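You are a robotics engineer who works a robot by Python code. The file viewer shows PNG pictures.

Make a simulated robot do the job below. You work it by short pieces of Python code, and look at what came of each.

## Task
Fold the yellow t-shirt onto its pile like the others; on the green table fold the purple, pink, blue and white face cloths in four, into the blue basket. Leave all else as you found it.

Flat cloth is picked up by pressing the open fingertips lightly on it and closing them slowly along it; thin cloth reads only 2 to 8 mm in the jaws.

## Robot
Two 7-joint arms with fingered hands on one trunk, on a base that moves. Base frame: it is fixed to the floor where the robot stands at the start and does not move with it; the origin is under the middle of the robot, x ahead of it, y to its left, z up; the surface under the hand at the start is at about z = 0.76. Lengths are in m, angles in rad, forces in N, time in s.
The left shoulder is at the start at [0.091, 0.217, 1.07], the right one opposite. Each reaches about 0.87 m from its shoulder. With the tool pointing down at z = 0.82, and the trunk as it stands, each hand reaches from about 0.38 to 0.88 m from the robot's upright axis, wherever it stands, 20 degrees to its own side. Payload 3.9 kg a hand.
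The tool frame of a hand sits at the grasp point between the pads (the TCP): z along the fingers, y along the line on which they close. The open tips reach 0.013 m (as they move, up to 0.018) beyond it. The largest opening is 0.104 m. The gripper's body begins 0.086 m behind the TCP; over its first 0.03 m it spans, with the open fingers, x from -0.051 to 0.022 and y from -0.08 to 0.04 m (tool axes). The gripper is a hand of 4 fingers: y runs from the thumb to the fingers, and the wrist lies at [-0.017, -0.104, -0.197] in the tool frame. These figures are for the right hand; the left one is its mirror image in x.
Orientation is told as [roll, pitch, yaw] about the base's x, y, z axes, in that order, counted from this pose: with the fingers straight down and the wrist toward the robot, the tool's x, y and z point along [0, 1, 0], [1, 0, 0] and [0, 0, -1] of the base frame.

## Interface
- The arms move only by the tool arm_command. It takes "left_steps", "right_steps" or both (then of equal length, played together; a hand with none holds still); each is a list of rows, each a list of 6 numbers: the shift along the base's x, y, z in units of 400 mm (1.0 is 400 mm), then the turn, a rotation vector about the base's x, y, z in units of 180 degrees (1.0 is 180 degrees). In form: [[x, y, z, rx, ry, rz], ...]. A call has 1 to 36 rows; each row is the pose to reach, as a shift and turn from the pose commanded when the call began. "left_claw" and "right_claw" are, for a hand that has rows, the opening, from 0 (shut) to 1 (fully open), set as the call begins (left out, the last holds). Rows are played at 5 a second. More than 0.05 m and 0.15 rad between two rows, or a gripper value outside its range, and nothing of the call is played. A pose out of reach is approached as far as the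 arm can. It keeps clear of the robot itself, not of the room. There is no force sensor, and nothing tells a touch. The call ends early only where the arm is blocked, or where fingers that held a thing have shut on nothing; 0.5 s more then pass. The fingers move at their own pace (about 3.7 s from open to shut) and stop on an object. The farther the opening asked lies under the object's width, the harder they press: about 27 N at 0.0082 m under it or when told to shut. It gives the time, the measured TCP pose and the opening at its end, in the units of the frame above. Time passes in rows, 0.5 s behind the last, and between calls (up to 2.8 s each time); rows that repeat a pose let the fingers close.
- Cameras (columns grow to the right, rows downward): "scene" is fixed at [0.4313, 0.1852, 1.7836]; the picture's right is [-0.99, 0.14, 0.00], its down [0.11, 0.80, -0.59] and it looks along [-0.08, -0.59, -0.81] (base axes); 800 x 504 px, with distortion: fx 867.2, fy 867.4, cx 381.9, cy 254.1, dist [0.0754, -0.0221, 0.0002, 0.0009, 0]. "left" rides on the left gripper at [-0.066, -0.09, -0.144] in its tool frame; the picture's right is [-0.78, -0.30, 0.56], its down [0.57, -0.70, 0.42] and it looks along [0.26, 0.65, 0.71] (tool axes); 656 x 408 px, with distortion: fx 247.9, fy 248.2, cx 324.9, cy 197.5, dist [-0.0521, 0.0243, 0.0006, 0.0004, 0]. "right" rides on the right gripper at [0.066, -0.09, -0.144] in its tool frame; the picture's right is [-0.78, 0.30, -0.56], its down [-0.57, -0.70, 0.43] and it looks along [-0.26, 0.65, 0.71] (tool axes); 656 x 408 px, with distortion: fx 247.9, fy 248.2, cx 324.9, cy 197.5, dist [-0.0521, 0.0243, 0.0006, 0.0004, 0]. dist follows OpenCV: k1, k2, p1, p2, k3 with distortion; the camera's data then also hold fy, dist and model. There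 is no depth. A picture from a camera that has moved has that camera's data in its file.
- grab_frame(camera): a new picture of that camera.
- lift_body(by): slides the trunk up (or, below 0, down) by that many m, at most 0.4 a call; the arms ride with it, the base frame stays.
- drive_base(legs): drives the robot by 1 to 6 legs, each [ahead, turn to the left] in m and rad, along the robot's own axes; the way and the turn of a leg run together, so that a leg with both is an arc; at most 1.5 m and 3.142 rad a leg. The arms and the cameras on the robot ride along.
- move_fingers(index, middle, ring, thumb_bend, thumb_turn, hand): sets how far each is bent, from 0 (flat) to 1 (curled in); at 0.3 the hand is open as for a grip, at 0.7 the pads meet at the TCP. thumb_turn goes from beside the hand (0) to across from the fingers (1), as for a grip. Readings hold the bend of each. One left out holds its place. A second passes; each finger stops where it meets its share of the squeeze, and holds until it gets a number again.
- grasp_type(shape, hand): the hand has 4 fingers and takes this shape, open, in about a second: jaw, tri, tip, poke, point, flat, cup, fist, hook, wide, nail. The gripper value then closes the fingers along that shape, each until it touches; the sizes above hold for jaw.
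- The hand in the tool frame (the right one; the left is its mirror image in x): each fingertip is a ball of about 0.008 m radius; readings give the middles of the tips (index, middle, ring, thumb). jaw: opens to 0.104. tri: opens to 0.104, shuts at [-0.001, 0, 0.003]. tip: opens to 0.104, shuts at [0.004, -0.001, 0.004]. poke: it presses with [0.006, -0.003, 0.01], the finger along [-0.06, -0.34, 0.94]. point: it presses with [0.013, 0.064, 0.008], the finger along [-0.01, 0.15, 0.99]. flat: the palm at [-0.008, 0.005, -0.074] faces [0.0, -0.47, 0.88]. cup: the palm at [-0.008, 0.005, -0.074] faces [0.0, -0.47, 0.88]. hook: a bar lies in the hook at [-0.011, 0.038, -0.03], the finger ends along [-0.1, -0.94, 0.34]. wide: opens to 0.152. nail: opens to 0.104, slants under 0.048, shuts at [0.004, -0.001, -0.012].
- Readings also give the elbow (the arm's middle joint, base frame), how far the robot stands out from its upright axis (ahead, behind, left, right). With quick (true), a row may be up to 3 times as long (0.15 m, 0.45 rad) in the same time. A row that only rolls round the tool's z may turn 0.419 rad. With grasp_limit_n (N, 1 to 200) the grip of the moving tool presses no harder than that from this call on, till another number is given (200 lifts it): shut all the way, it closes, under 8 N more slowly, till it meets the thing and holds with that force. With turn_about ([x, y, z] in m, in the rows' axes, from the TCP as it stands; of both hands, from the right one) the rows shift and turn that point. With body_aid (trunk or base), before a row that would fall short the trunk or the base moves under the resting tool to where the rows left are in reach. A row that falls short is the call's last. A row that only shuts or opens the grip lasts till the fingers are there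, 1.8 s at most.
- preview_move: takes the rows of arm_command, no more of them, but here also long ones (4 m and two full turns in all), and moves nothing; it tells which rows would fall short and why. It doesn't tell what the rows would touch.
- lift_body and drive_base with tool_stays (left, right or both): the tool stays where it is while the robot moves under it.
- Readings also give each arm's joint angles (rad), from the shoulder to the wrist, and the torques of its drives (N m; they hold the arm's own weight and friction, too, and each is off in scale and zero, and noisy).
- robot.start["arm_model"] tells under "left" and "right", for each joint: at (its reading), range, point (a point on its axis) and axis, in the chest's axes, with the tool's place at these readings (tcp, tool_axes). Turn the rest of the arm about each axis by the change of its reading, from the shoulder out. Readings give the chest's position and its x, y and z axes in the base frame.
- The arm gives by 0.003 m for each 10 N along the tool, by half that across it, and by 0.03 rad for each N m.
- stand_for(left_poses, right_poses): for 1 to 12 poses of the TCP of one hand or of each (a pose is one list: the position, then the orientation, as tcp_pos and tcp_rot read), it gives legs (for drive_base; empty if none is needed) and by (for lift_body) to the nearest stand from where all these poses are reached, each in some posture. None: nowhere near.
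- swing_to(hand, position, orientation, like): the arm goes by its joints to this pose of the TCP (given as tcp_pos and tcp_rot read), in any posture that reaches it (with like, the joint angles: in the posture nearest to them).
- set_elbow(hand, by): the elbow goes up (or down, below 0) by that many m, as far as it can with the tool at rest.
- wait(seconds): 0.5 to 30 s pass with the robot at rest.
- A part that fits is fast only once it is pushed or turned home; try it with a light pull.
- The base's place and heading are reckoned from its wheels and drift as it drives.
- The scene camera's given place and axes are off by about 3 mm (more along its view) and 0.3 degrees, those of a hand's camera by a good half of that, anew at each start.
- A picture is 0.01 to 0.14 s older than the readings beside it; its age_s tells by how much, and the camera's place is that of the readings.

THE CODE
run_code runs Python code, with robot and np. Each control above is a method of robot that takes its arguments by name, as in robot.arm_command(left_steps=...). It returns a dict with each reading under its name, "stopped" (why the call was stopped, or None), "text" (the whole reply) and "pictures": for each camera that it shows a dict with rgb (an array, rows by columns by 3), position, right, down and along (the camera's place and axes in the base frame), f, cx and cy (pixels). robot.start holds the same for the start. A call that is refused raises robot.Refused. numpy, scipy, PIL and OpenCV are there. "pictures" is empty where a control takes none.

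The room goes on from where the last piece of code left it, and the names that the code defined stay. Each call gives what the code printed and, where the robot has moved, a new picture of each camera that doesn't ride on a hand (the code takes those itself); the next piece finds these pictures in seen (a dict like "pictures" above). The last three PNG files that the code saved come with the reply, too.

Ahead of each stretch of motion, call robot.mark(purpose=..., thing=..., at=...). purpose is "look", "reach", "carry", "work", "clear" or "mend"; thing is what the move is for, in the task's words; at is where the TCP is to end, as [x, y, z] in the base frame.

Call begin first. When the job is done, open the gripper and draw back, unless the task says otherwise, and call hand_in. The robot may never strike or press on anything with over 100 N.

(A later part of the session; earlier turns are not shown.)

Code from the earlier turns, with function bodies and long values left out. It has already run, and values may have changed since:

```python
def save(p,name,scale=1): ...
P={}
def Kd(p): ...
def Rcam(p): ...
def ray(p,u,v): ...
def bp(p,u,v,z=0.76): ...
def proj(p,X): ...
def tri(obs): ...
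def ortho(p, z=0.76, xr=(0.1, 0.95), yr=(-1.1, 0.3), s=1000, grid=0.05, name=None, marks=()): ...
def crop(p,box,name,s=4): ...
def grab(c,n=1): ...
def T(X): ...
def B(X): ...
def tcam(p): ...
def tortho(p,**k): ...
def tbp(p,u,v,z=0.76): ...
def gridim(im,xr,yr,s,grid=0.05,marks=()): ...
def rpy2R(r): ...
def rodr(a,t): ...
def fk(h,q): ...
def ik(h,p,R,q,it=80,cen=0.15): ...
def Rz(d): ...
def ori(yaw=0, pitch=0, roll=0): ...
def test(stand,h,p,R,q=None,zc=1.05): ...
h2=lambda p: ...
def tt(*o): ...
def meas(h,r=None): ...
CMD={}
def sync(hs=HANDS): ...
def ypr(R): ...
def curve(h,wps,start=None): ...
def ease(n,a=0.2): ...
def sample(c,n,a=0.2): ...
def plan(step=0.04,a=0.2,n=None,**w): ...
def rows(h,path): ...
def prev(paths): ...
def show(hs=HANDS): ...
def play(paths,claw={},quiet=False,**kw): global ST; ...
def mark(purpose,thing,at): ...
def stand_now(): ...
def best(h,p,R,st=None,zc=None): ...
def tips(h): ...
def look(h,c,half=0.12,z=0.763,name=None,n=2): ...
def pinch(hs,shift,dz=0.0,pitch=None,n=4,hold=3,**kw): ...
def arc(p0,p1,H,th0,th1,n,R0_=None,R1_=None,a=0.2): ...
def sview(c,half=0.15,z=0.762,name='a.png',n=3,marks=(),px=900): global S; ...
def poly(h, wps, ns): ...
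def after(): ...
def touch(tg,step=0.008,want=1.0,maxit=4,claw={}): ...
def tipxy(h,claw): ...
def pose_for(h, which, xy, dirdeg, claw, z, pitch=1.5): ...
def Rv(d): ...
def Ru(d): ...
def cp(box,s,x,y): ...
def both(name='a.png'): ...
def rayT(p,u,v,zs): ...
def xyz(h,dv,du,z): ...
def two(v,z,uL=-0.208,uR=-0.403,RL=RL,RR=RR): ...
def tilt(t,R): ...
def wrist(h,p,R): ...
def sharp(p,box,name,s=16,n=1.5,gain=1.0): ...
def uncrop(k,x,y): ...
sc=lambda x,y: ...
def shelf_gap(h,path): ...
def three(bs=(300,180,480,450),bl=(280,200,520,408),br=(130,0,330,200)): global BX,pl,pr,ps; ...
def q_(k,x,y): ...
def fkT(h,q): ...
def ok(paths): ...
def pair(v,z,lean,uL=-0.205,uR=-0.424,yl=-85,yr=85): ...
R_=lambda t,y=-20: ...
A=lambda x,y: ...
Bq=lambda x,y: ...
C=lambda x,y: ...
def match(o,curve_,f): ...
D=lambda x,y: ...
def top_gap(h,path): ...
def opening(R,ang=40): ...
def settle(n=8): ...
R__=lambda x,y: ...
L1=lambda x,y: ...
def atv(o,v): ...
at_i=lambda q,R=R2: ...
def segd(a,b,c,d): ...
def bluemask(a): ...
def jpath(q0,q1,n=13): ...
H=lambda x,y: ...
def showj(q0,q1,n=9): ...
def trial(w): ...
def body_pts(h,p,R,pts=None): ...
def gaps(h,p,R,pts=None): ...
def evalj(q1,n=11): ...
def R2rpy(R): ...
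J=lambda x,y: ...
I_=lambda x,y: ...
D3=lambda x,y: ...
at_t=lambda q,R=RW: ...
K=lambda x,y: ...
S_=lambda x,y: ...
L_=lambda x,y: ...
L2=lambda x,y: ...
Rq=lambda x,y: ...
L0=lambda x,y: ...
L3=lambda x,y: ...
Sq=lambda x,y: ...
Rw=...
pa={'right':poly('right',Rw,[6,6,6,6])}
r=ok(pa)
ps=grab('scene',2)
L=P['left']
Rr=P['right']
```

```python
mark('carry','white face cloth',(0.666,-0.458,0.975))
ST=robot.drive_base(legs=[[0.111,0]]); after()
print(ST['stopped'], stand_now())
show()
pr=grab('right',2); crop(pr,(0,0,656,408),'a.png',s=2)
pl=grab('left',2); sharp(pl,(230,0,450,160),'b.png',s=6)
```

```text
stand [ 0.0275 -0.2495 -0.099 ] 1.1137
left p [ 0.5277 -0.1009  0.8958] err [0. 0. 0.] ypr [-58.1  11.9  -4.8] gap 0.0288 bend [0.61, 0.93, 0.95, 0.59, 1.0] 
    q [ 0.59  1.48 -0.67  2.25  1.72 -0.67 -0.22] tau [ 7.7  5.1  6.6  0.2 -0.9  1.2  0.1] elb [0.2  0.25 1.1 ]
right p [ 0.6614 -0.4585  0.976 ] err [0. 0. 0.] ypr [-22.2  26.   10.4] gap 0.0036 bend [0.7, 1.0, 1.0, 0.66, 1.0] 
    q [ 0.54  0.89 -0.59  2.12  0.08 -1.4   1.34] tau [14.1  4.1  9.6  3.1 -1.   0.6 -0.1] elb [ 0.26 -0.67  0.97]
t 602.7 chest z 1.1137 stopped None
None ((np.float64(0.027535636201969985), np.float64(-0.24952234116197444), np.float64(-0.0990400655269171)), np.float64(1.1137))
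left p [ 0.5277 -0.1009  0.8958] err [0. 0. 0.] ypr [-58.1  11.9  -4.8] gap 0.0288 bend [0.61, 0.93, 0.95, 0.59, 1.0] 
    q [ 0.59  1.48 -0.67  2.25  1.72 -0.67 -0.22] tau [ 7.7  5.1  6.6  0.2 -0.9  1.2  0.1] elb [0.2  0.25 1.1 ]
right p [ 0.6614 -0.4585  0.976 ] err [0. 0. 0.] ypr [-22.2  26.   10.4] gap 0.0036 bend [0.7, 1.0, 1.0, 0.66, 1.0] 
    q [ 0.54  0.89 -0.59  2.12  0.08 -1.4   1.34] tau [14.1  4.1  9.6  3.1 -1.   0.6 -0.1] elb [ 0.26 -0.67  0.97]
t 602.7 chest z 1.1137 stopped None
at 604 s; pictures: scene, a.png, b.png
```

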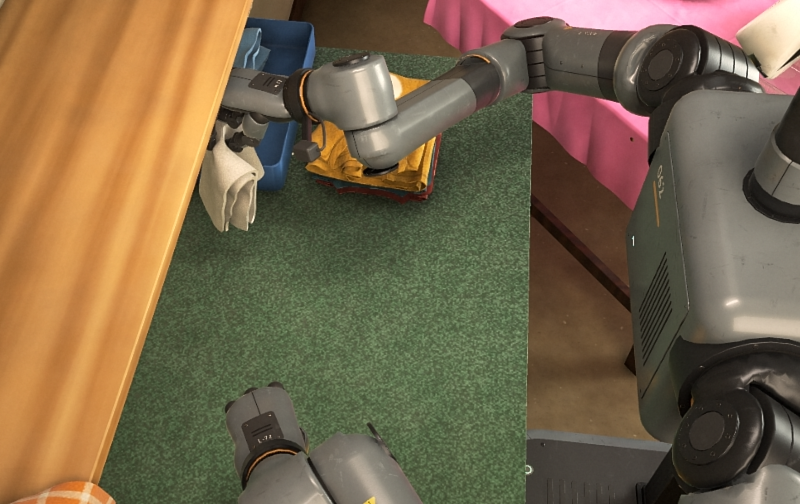

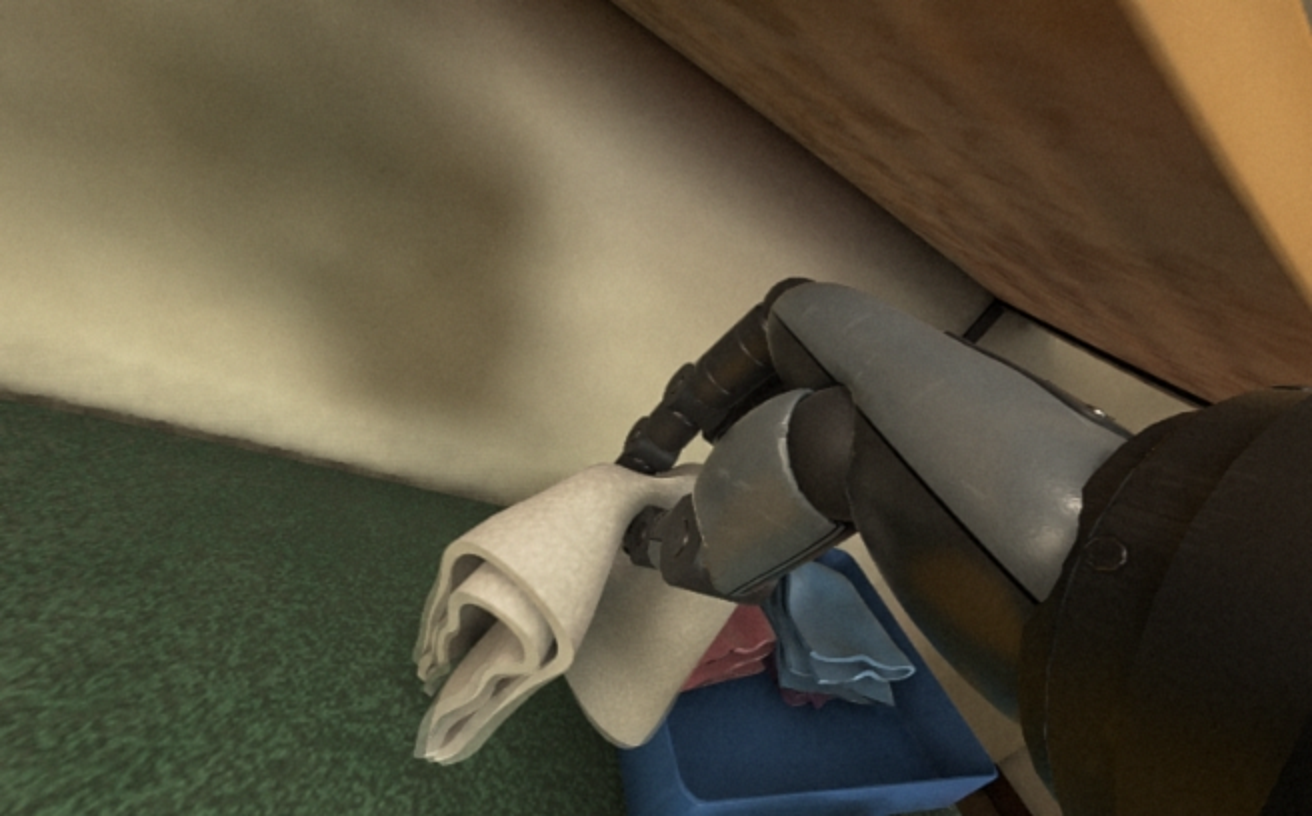

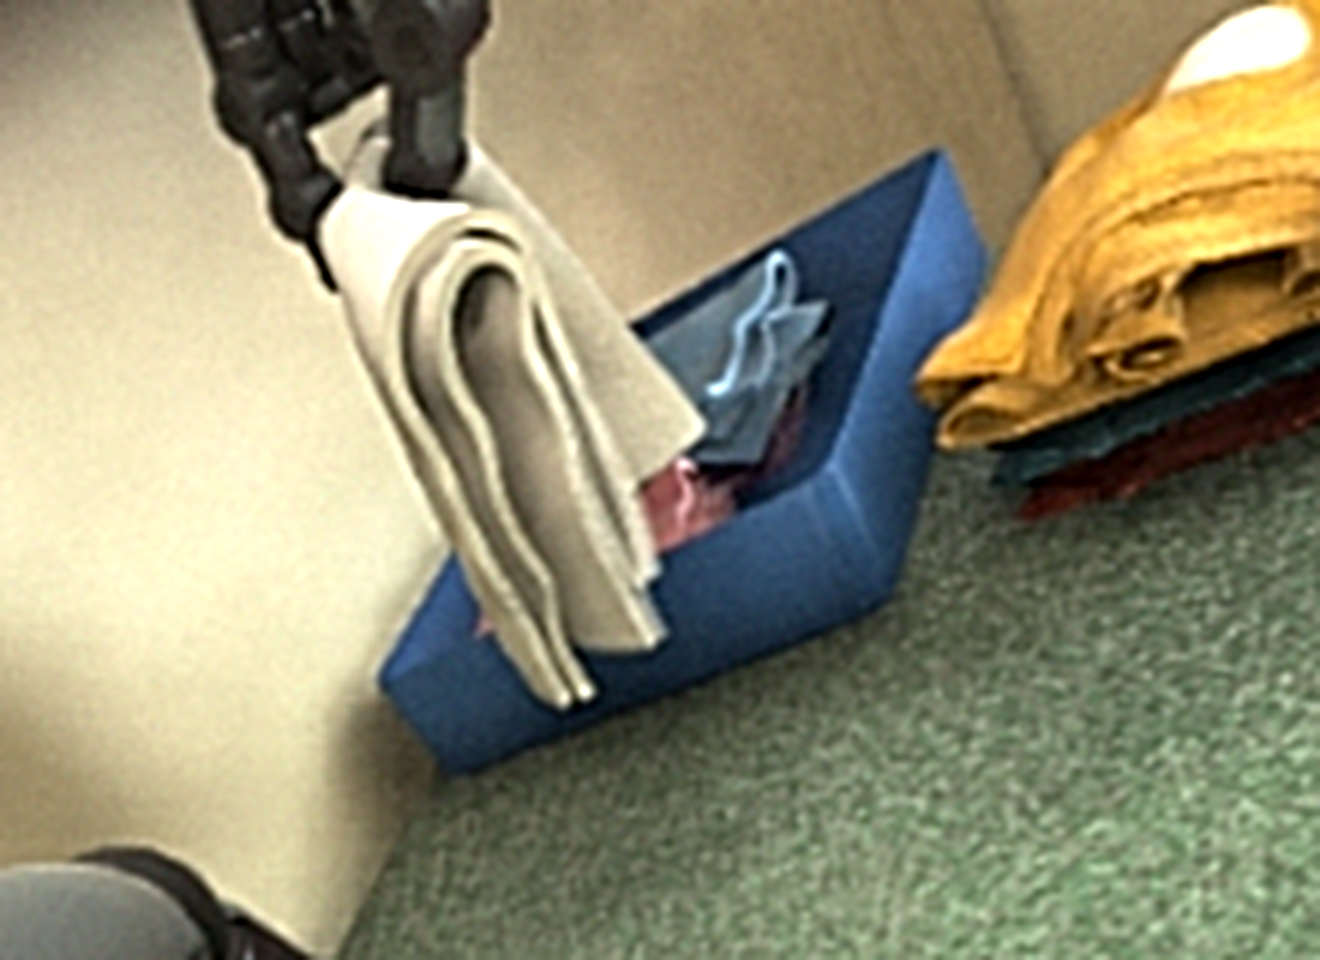

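```python
Rw=[((0.673,-0.50,0.976),R_(29)),((0.674,-0.635,0.974),R_(29)),((0.674,-0.652,0.950),R_(22))]
pa={'right':poly('right',Rw,[2,6,3])}
r=ok(pa); print(r); print(shelf_gap('right',pa['right']))
if r[0]:
    mark('carry','white face cloth',Rw[-1][0])
    play(pa)
    settle(4)
    three((120,20,330,230),(250,0,450,160),(130,150,450,408))
```

```text
(True, 'every row is in reach')
[0.024 0.021 0.021 0.021 0.022 0.022 0.022 0.022 0.023 0.023 0.025]
right p [ 0.6749 -0.6523  0.9491] err [ 0.9 -0.3 -0.9] ypr [-21.4  20.8   8. ] gap 0.0036 bend [0.7, 1.0, 1.0, 0.66, 1.0] 
    q [ 0.26  1.21 -0.27  1.94  0.47 -0.99  1.12] tau [12.9  7.1 11.4  2.1 -1.   0.7 -0. ] elb [ 0.18 -0.74  1.02]
t 608.1 chest z 1.113 stopped None
at 609 s; pictures: scene, scene.png, left.png, right.png
```

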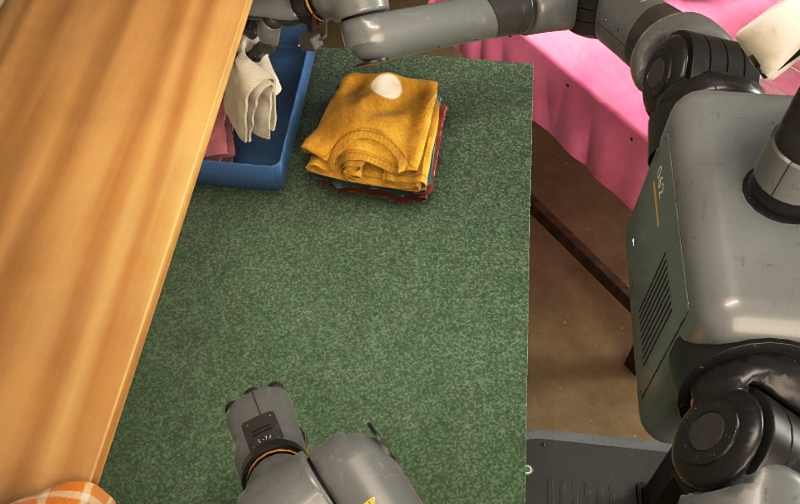

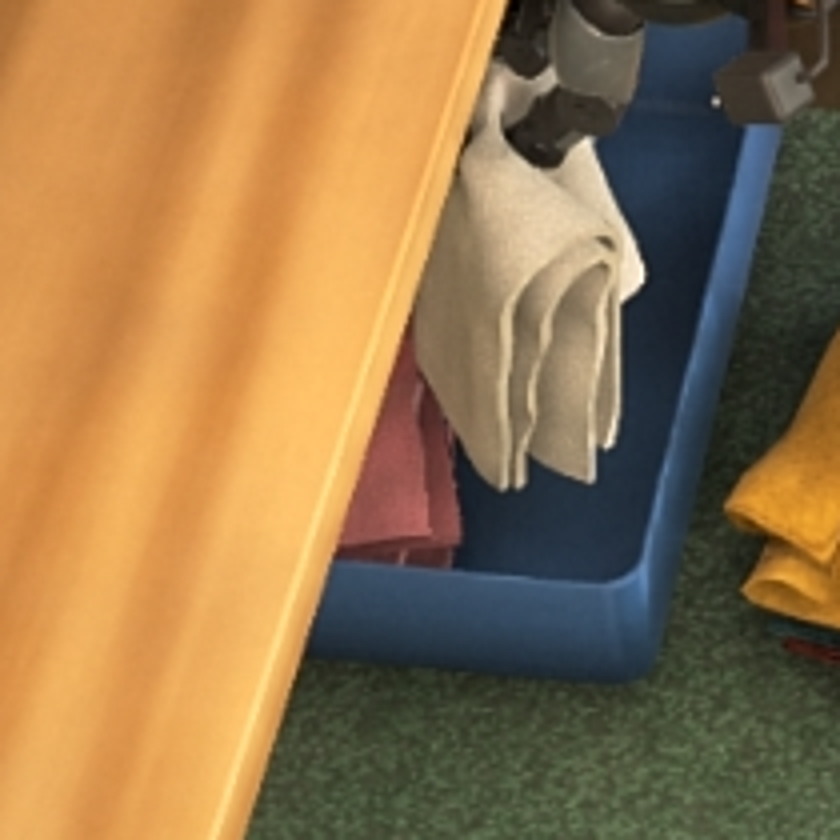

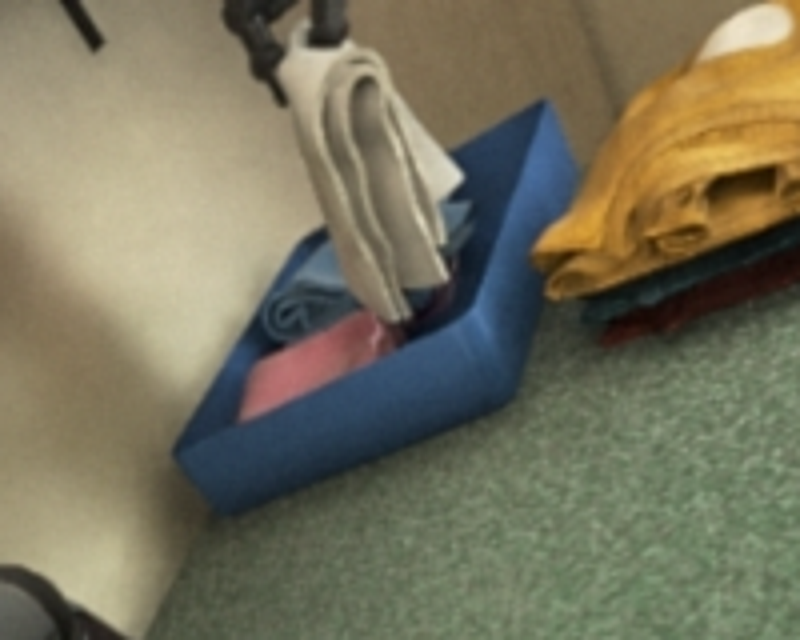

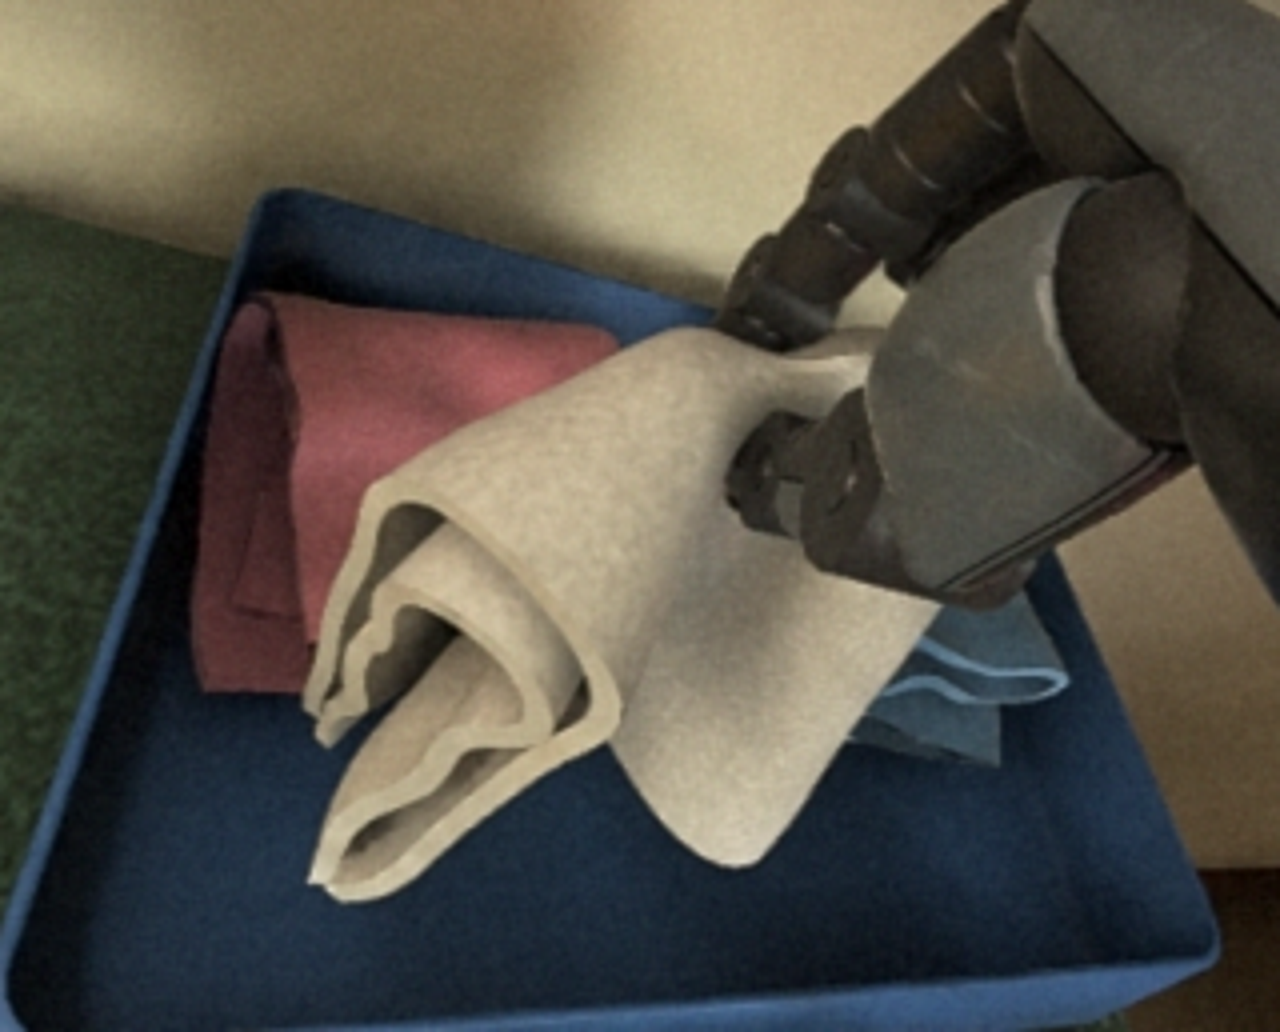

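```python
Rw=[((0.682,-0.652,0.925),R_(19)),((0.712,-0.652,0.900),R_(18)),((0.752,-0.652,0.866),R_(17)),((0.790,-0.652,0.834),R_(16,-21))]
pa={'right':poly('right',Rw,[2,3,4,4])}
r=ok(pa); print(r); print(shelf_gap('right',pa['right']))
if r[0] and min(shelf_gap('right',pa['right']))>0.008:
    mark('carry','white face cloth',Rw[-1][0])
    play(pa)
    three((120,20,330,230),(250,0,450,160),(130,150,450,408))
```

```text
(True, 'every row is in reach')
[0.032 0.039 0.034 0.031 0.029 0.03  0.032 0.036 0.042 0.048 0.055 0.063 0.07 ]
right p [ 0.7906 -0.6517  0.8332] err [ 0.6  0.3 -0.8] ypr [-21.8  14.9   5.9] gap 0.0036 bend [0.71, 1.0, 1.0, 0.66, 1.0] 
    q [ 0.67  0.84 -0.58  1.25  0.42 -0.83  0.95] tau [17.8  7.   9.4  3.5 -0.9  0.8 -0. ] elb [ 0.29 -0.66  0.98]
t 612.6 chest z 1.113 stopped None
at 613 s; pictures: scene, scene.png, left.png, right.png
```

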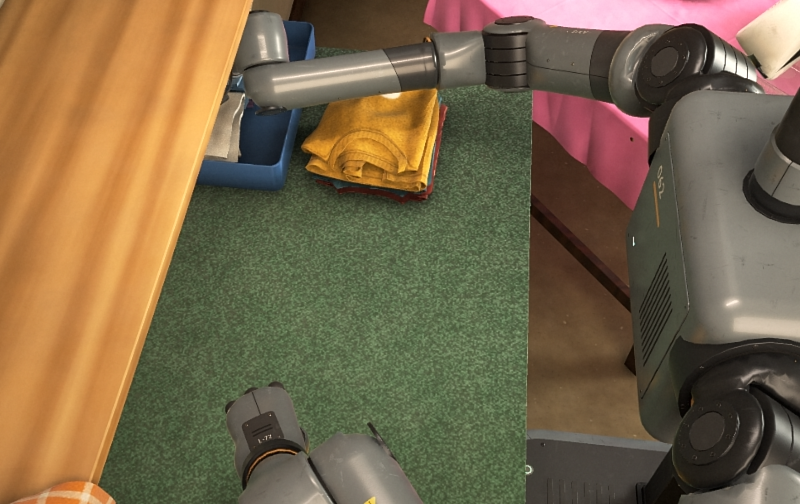

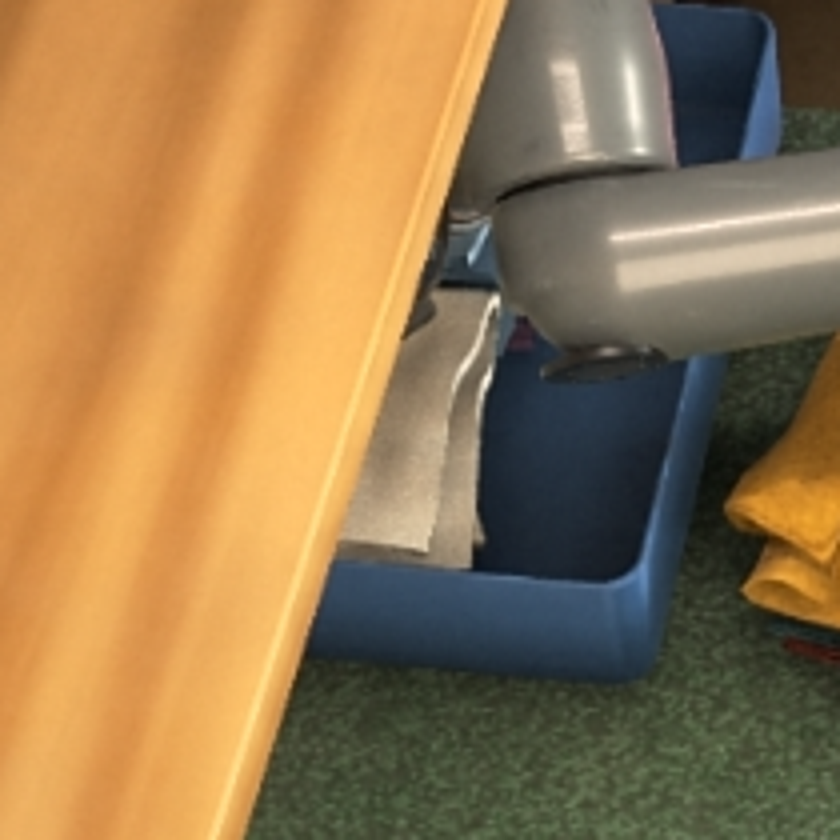

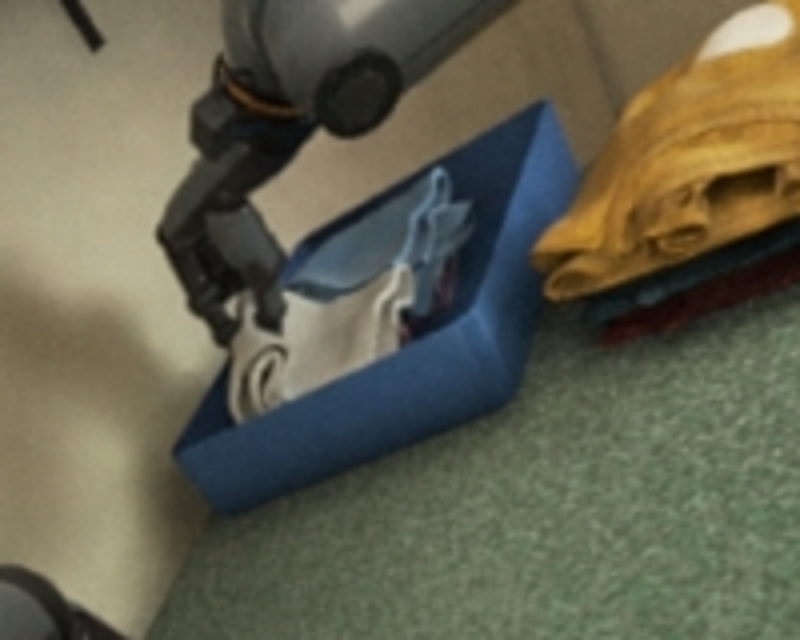

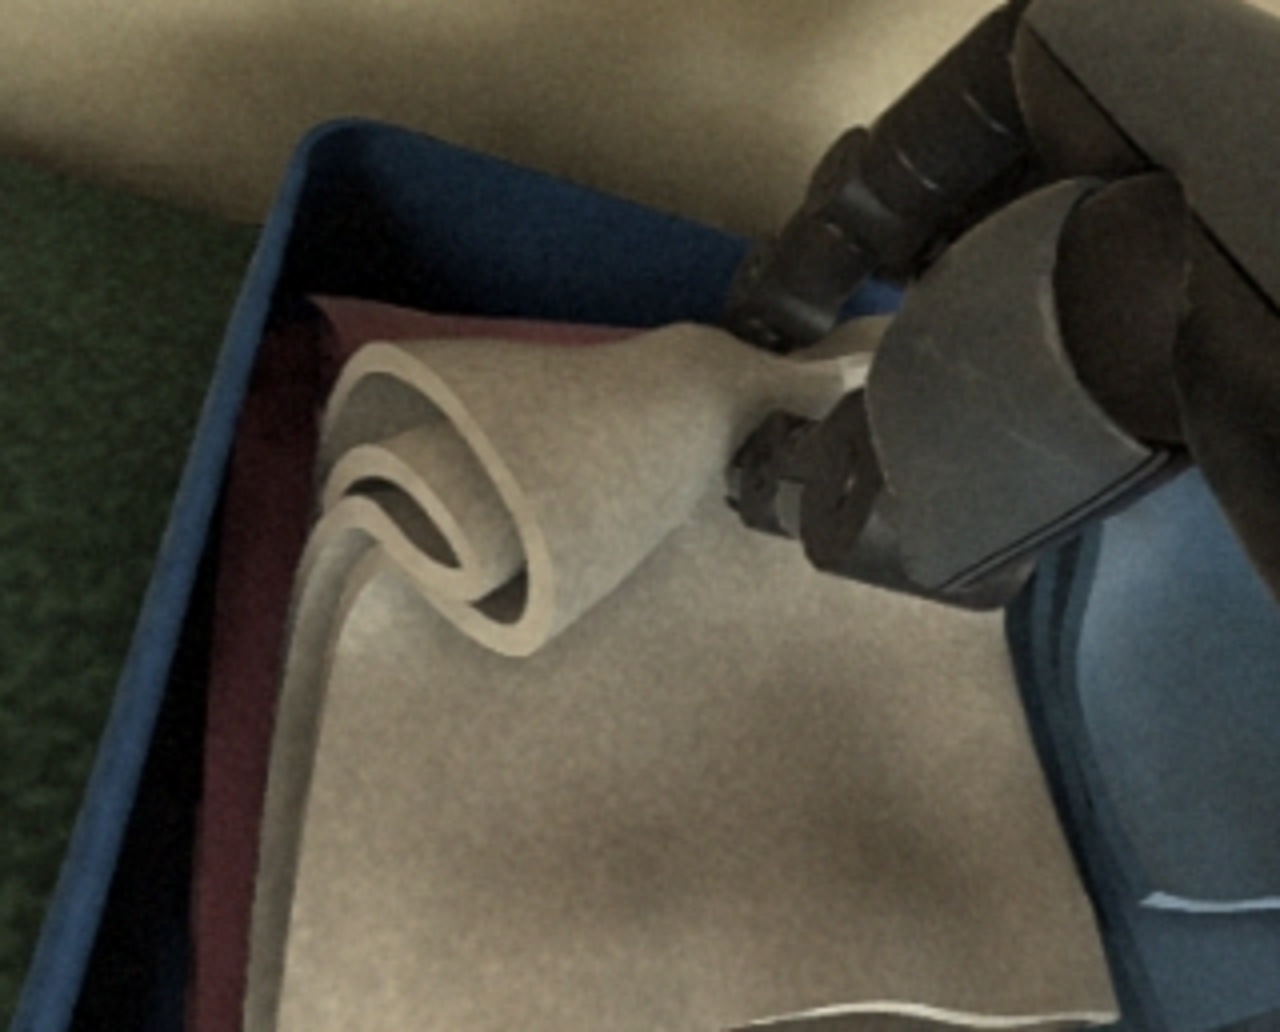

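```python
Rw=[((0.801,-0.652,0.835),R_(15,-21)),((0.808,-0.652,0.843),R_(14,-21))]
pa={'right':poly('right',Rw,[3,2])}
r=ok(pa); print(r); print(shelf_gap('right',pa['right']))
mark('clear','white face cloth',Rw[-1][0])
play(pa,claw={'right':0.3})
three((120,20,330,230),(250,0,450,160),(130,150,450,408))
print(tips('right'))
```

```text
(True, 'every row is in reach')
[0.069 0.068 0.066 0.061 0.056]
right p [ 0.8083 -0.6519  0.8419] err [ 0.3  0.1 -1.1] ypr [-21.5  12.9   4.9] gap 0.0326 bend [0.58, 0.93, 0.95, 0.57, 1.0] 
    q [ 0.77  0.81 -0.61  1.13  0.49 -0.85  0.87] tau [18.8  6.9  8.8  3.5 -0.8  0.9 -0. ] elb [ 0.31 -0.64  0.99]
t 614.2 chest z 1.1129 stopped None
[[ 0.8336 -0.6519  0.8442]
 [ 0.7901 -0.6604  0.8841]
 [ 0.7783 -0.6775  0.891 ]
 [ 0.7873 -0.643   0.8332]]
at 614 s; pictures: scene, scene.png, left.png, right.png
```

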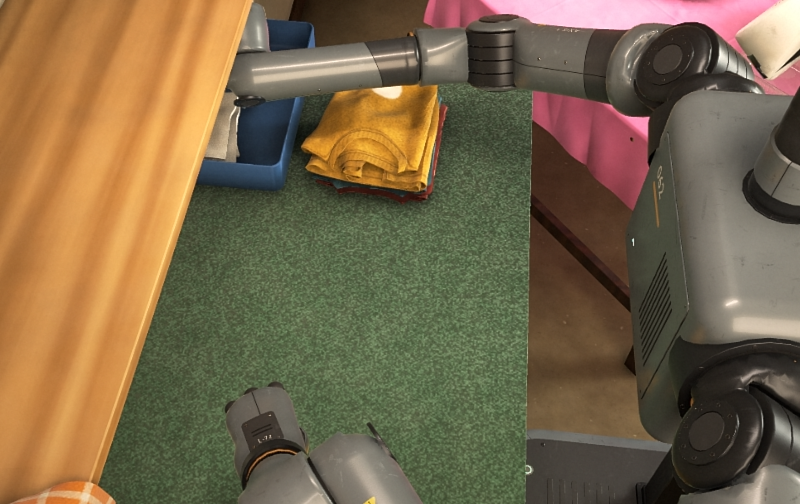

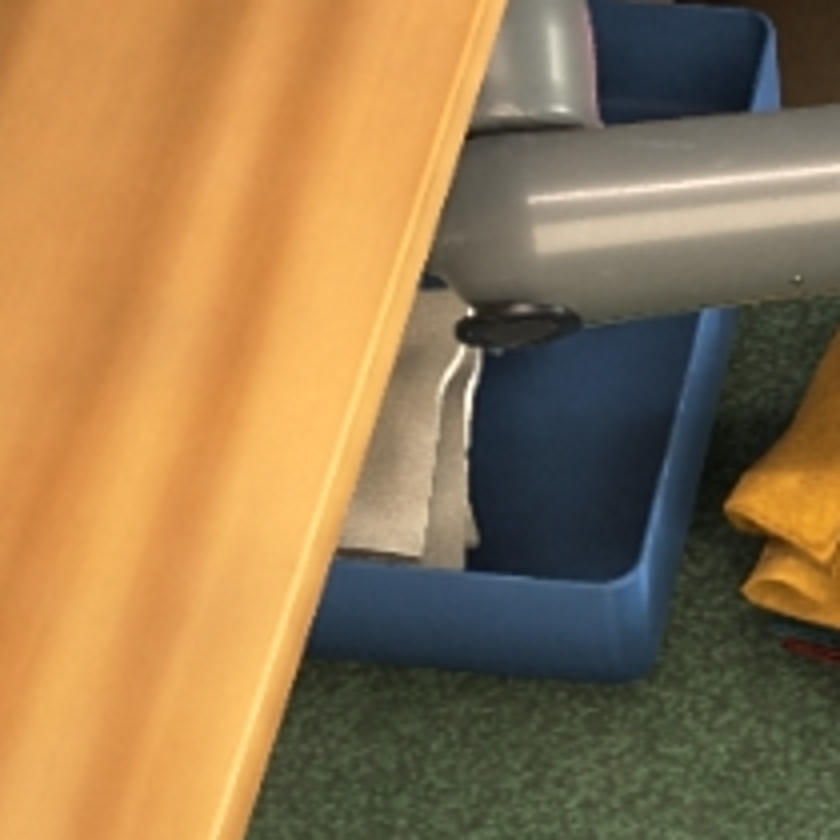

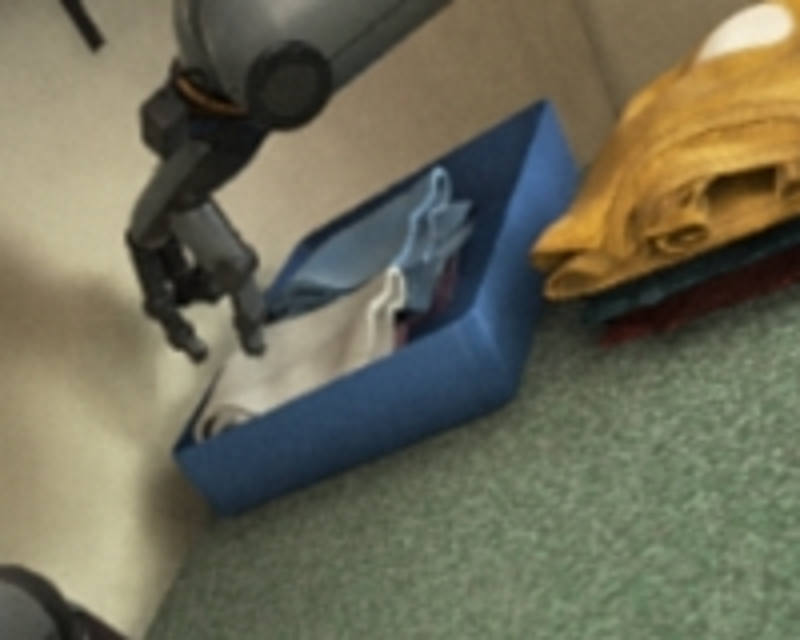

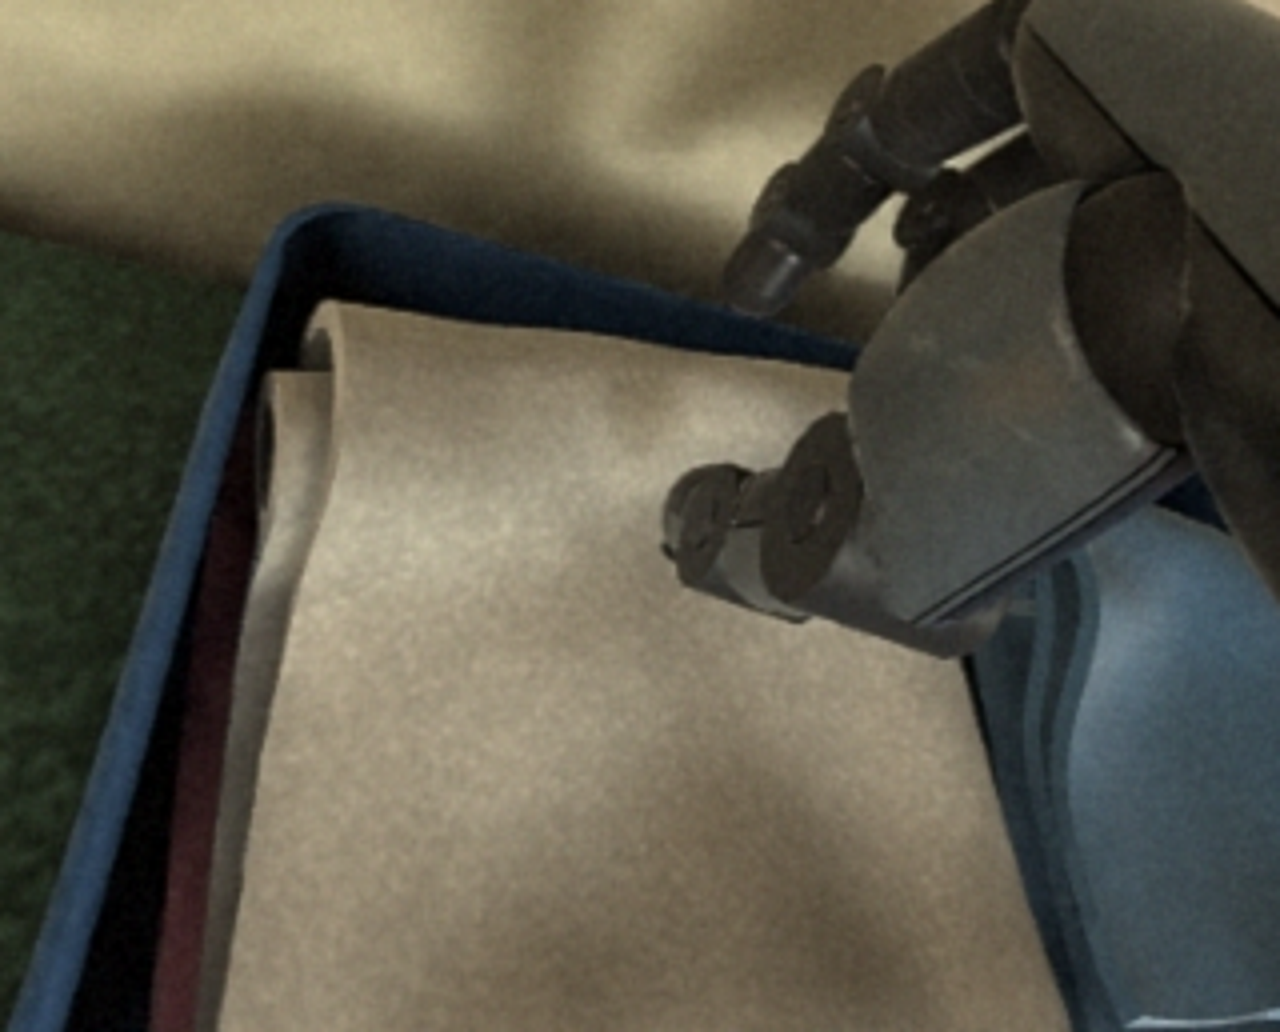

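```python
Rw=[((0.803,-0.652,0.862),R_(15,-21)),((0.788,-0.652,0.882),R_(18,-21)),((0.715,-0.652,0.918),R_(20)),((0.665,-0.65,0.935),R_(18))]
pa={'right':poly('right',Rw,[1,1,3,2])}
r=ok(pa); print(r); g=shelf_gap('right',pa['right']); print(g)
if r[0] and min(g)>0.01:
    mark('clear','white face cloth',Rw[-1][0])
    play(pa)
    three((120,10,330,230),(250,0,450,160),(130,130,450,408))
```

```text
(True, 'every row is in reach')
[0.039 0.028 0.018 0.015 0.021 0.032 0.033]
right p [ 0.6655 -0.6501  0.9349] err [ 0.5 -0.1 -0.1] ypr [-21.2  17.    6.5] gap 0.0326 bend [0.58, 0.93, 0.95, 0.57, 1.0] 
    q [ 0.27  1.22 -0.29  1.95  0.52 -1.04  1.09] tau [11.8  7.8 11.3  1.9 -0.8  0.6 -0.1] elb [ 0.18 -0.74  1.02]
t 616.1 chest z 1.114 stopped None
at 616 s; pictures: scene, scene.png, left.png, right.png
```

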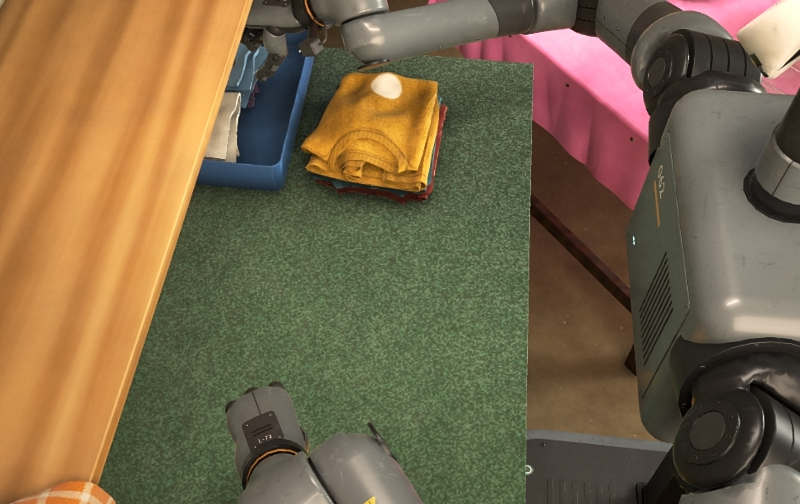

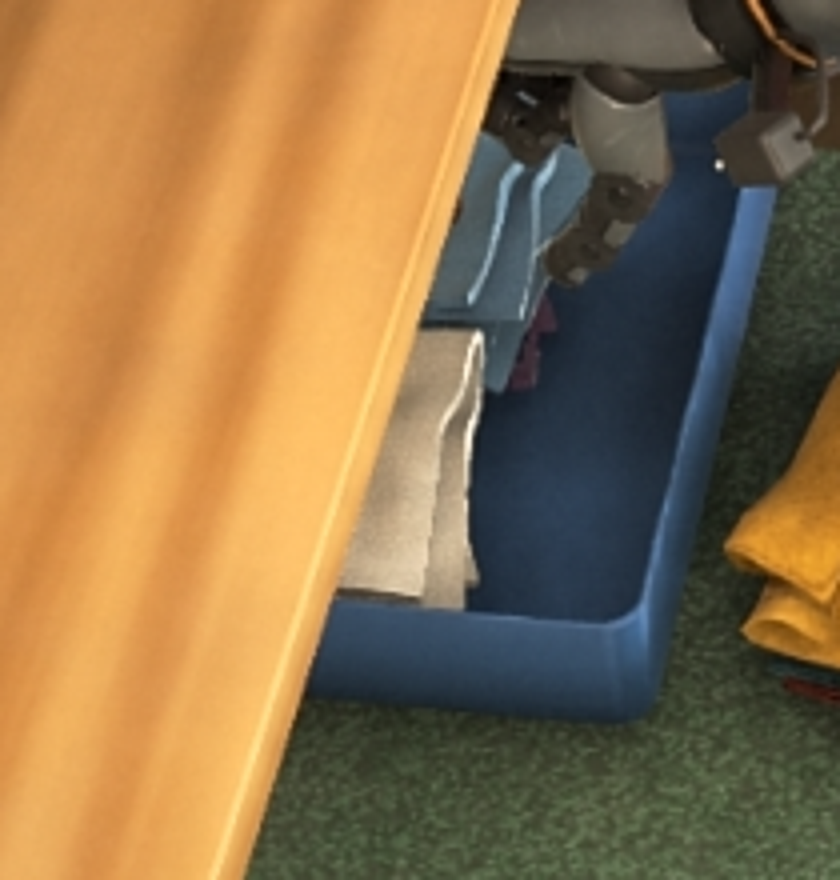

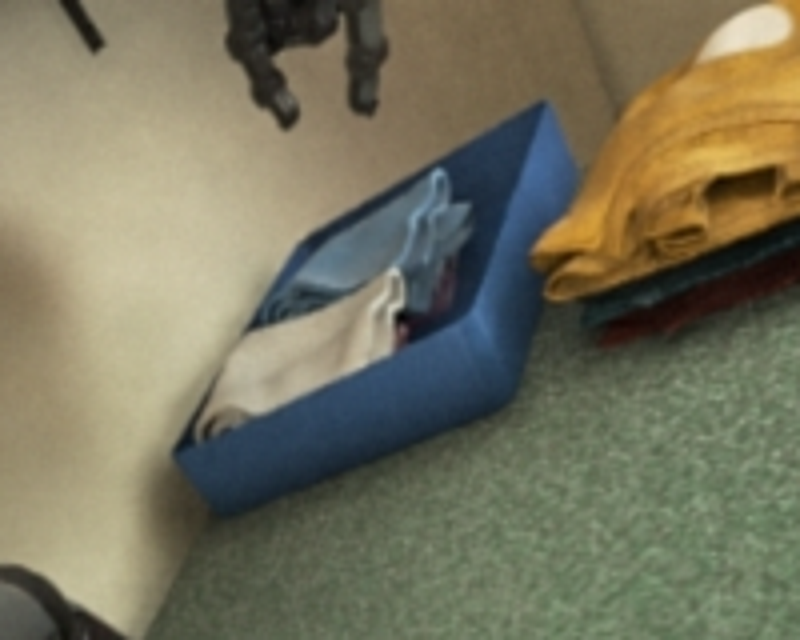

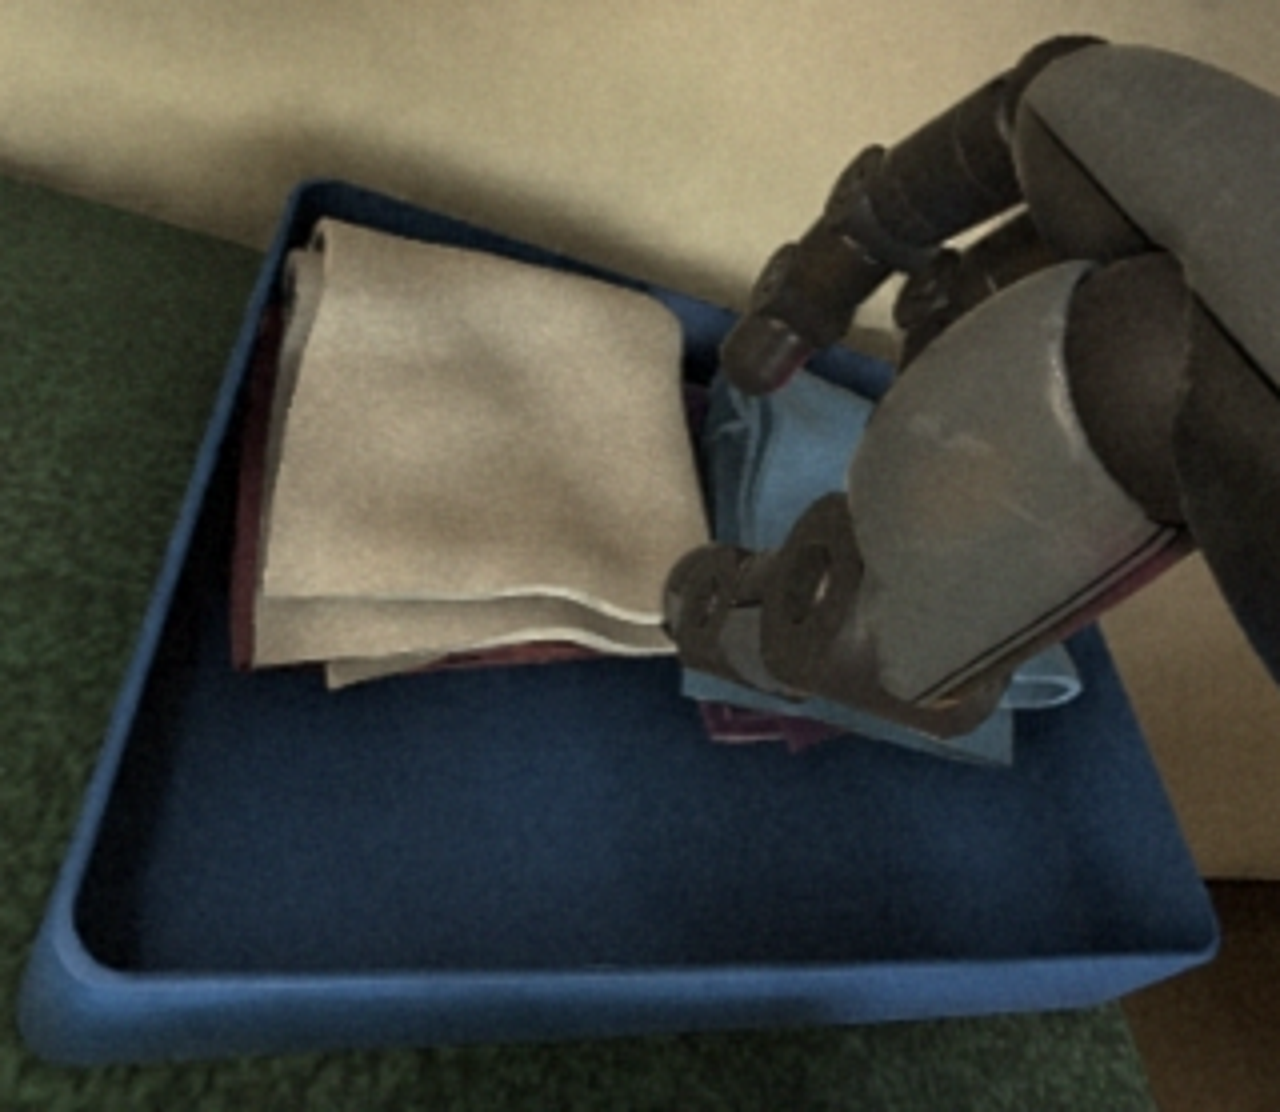

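```python
Rw=[((0.60,-0.62,0.962),R_(20)),((0.52,-0.45,0.98),R_(20,-10))]
pa={'right':poly('right',Rw,[2,6]),'left':poly('left',[((0.49,-0.09,0.95),CMD['left'][1])],[8])}
r=ok(pa); print(r); g=shelf_gap('right',pa['right']); g2=shelf_gap('left',pa['left']); print(g,g2)
if r[0] and min(g)>0.01 and min(g2)>0.01:
    mark('clear','white face cloth',Rw[-1][0])
    play(pa,claw={'left':1.0,'right':1.0})
    ps=grab('scene',3)
    from PIL import Image
    s0=robot.start['pictures']['scene']['rgb']
    im=np.vstack([np.asarray(s0),np.asarray(ps['rgb'])]).astype(np.uint8)
    Image.fromarray(im).resize((1200,1512),Image.LANCZOS).save('a.png')
    both('b.png')
```

```text
(True, 'every row is in reach')
[0.043 0.05  0.054 0.058 0.064 0.072 0.08  0.089] [0.081 0.083 0.085 0.087 0.091 0.094 0.098 0.102]
right p [ 0.5203 -0.449   0.9796] err [ 0.3  1.  -0.4] ypr [-10.9  19.8   3.7] gap 0.0943 bend [0.33, 0.93, 0.95, 0.36, 0.98] 
    q [ 0.18  0.26 -0.32  2.51 -0.2  -1.72  0.56] tau [ 9.7  0.6  2.4  3.7 -0.6  1.  -0.1] elb [ 0.18 -0.53  0.84]
left p [ 0.4902 -0.0893  0.95  ] err [0.2 0.7 0. ] ypr [-58.1  11.9  -4.8] gap 0.0919 bend [0.32, 0.93, 0.95, 0.36, 0.98] 
    q [ 0.53  1.73 -0.48  2.38  1.99 -0.64 -0.26] tau [ 5.8  6.3  6.2 -2.  -0.7  1.2 -0. ] elb [0.16 0.25 1.17]
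t 619.1 chest z 1.1138 stopped None
at 622 s; pictures: scene, a.png, b.png
```

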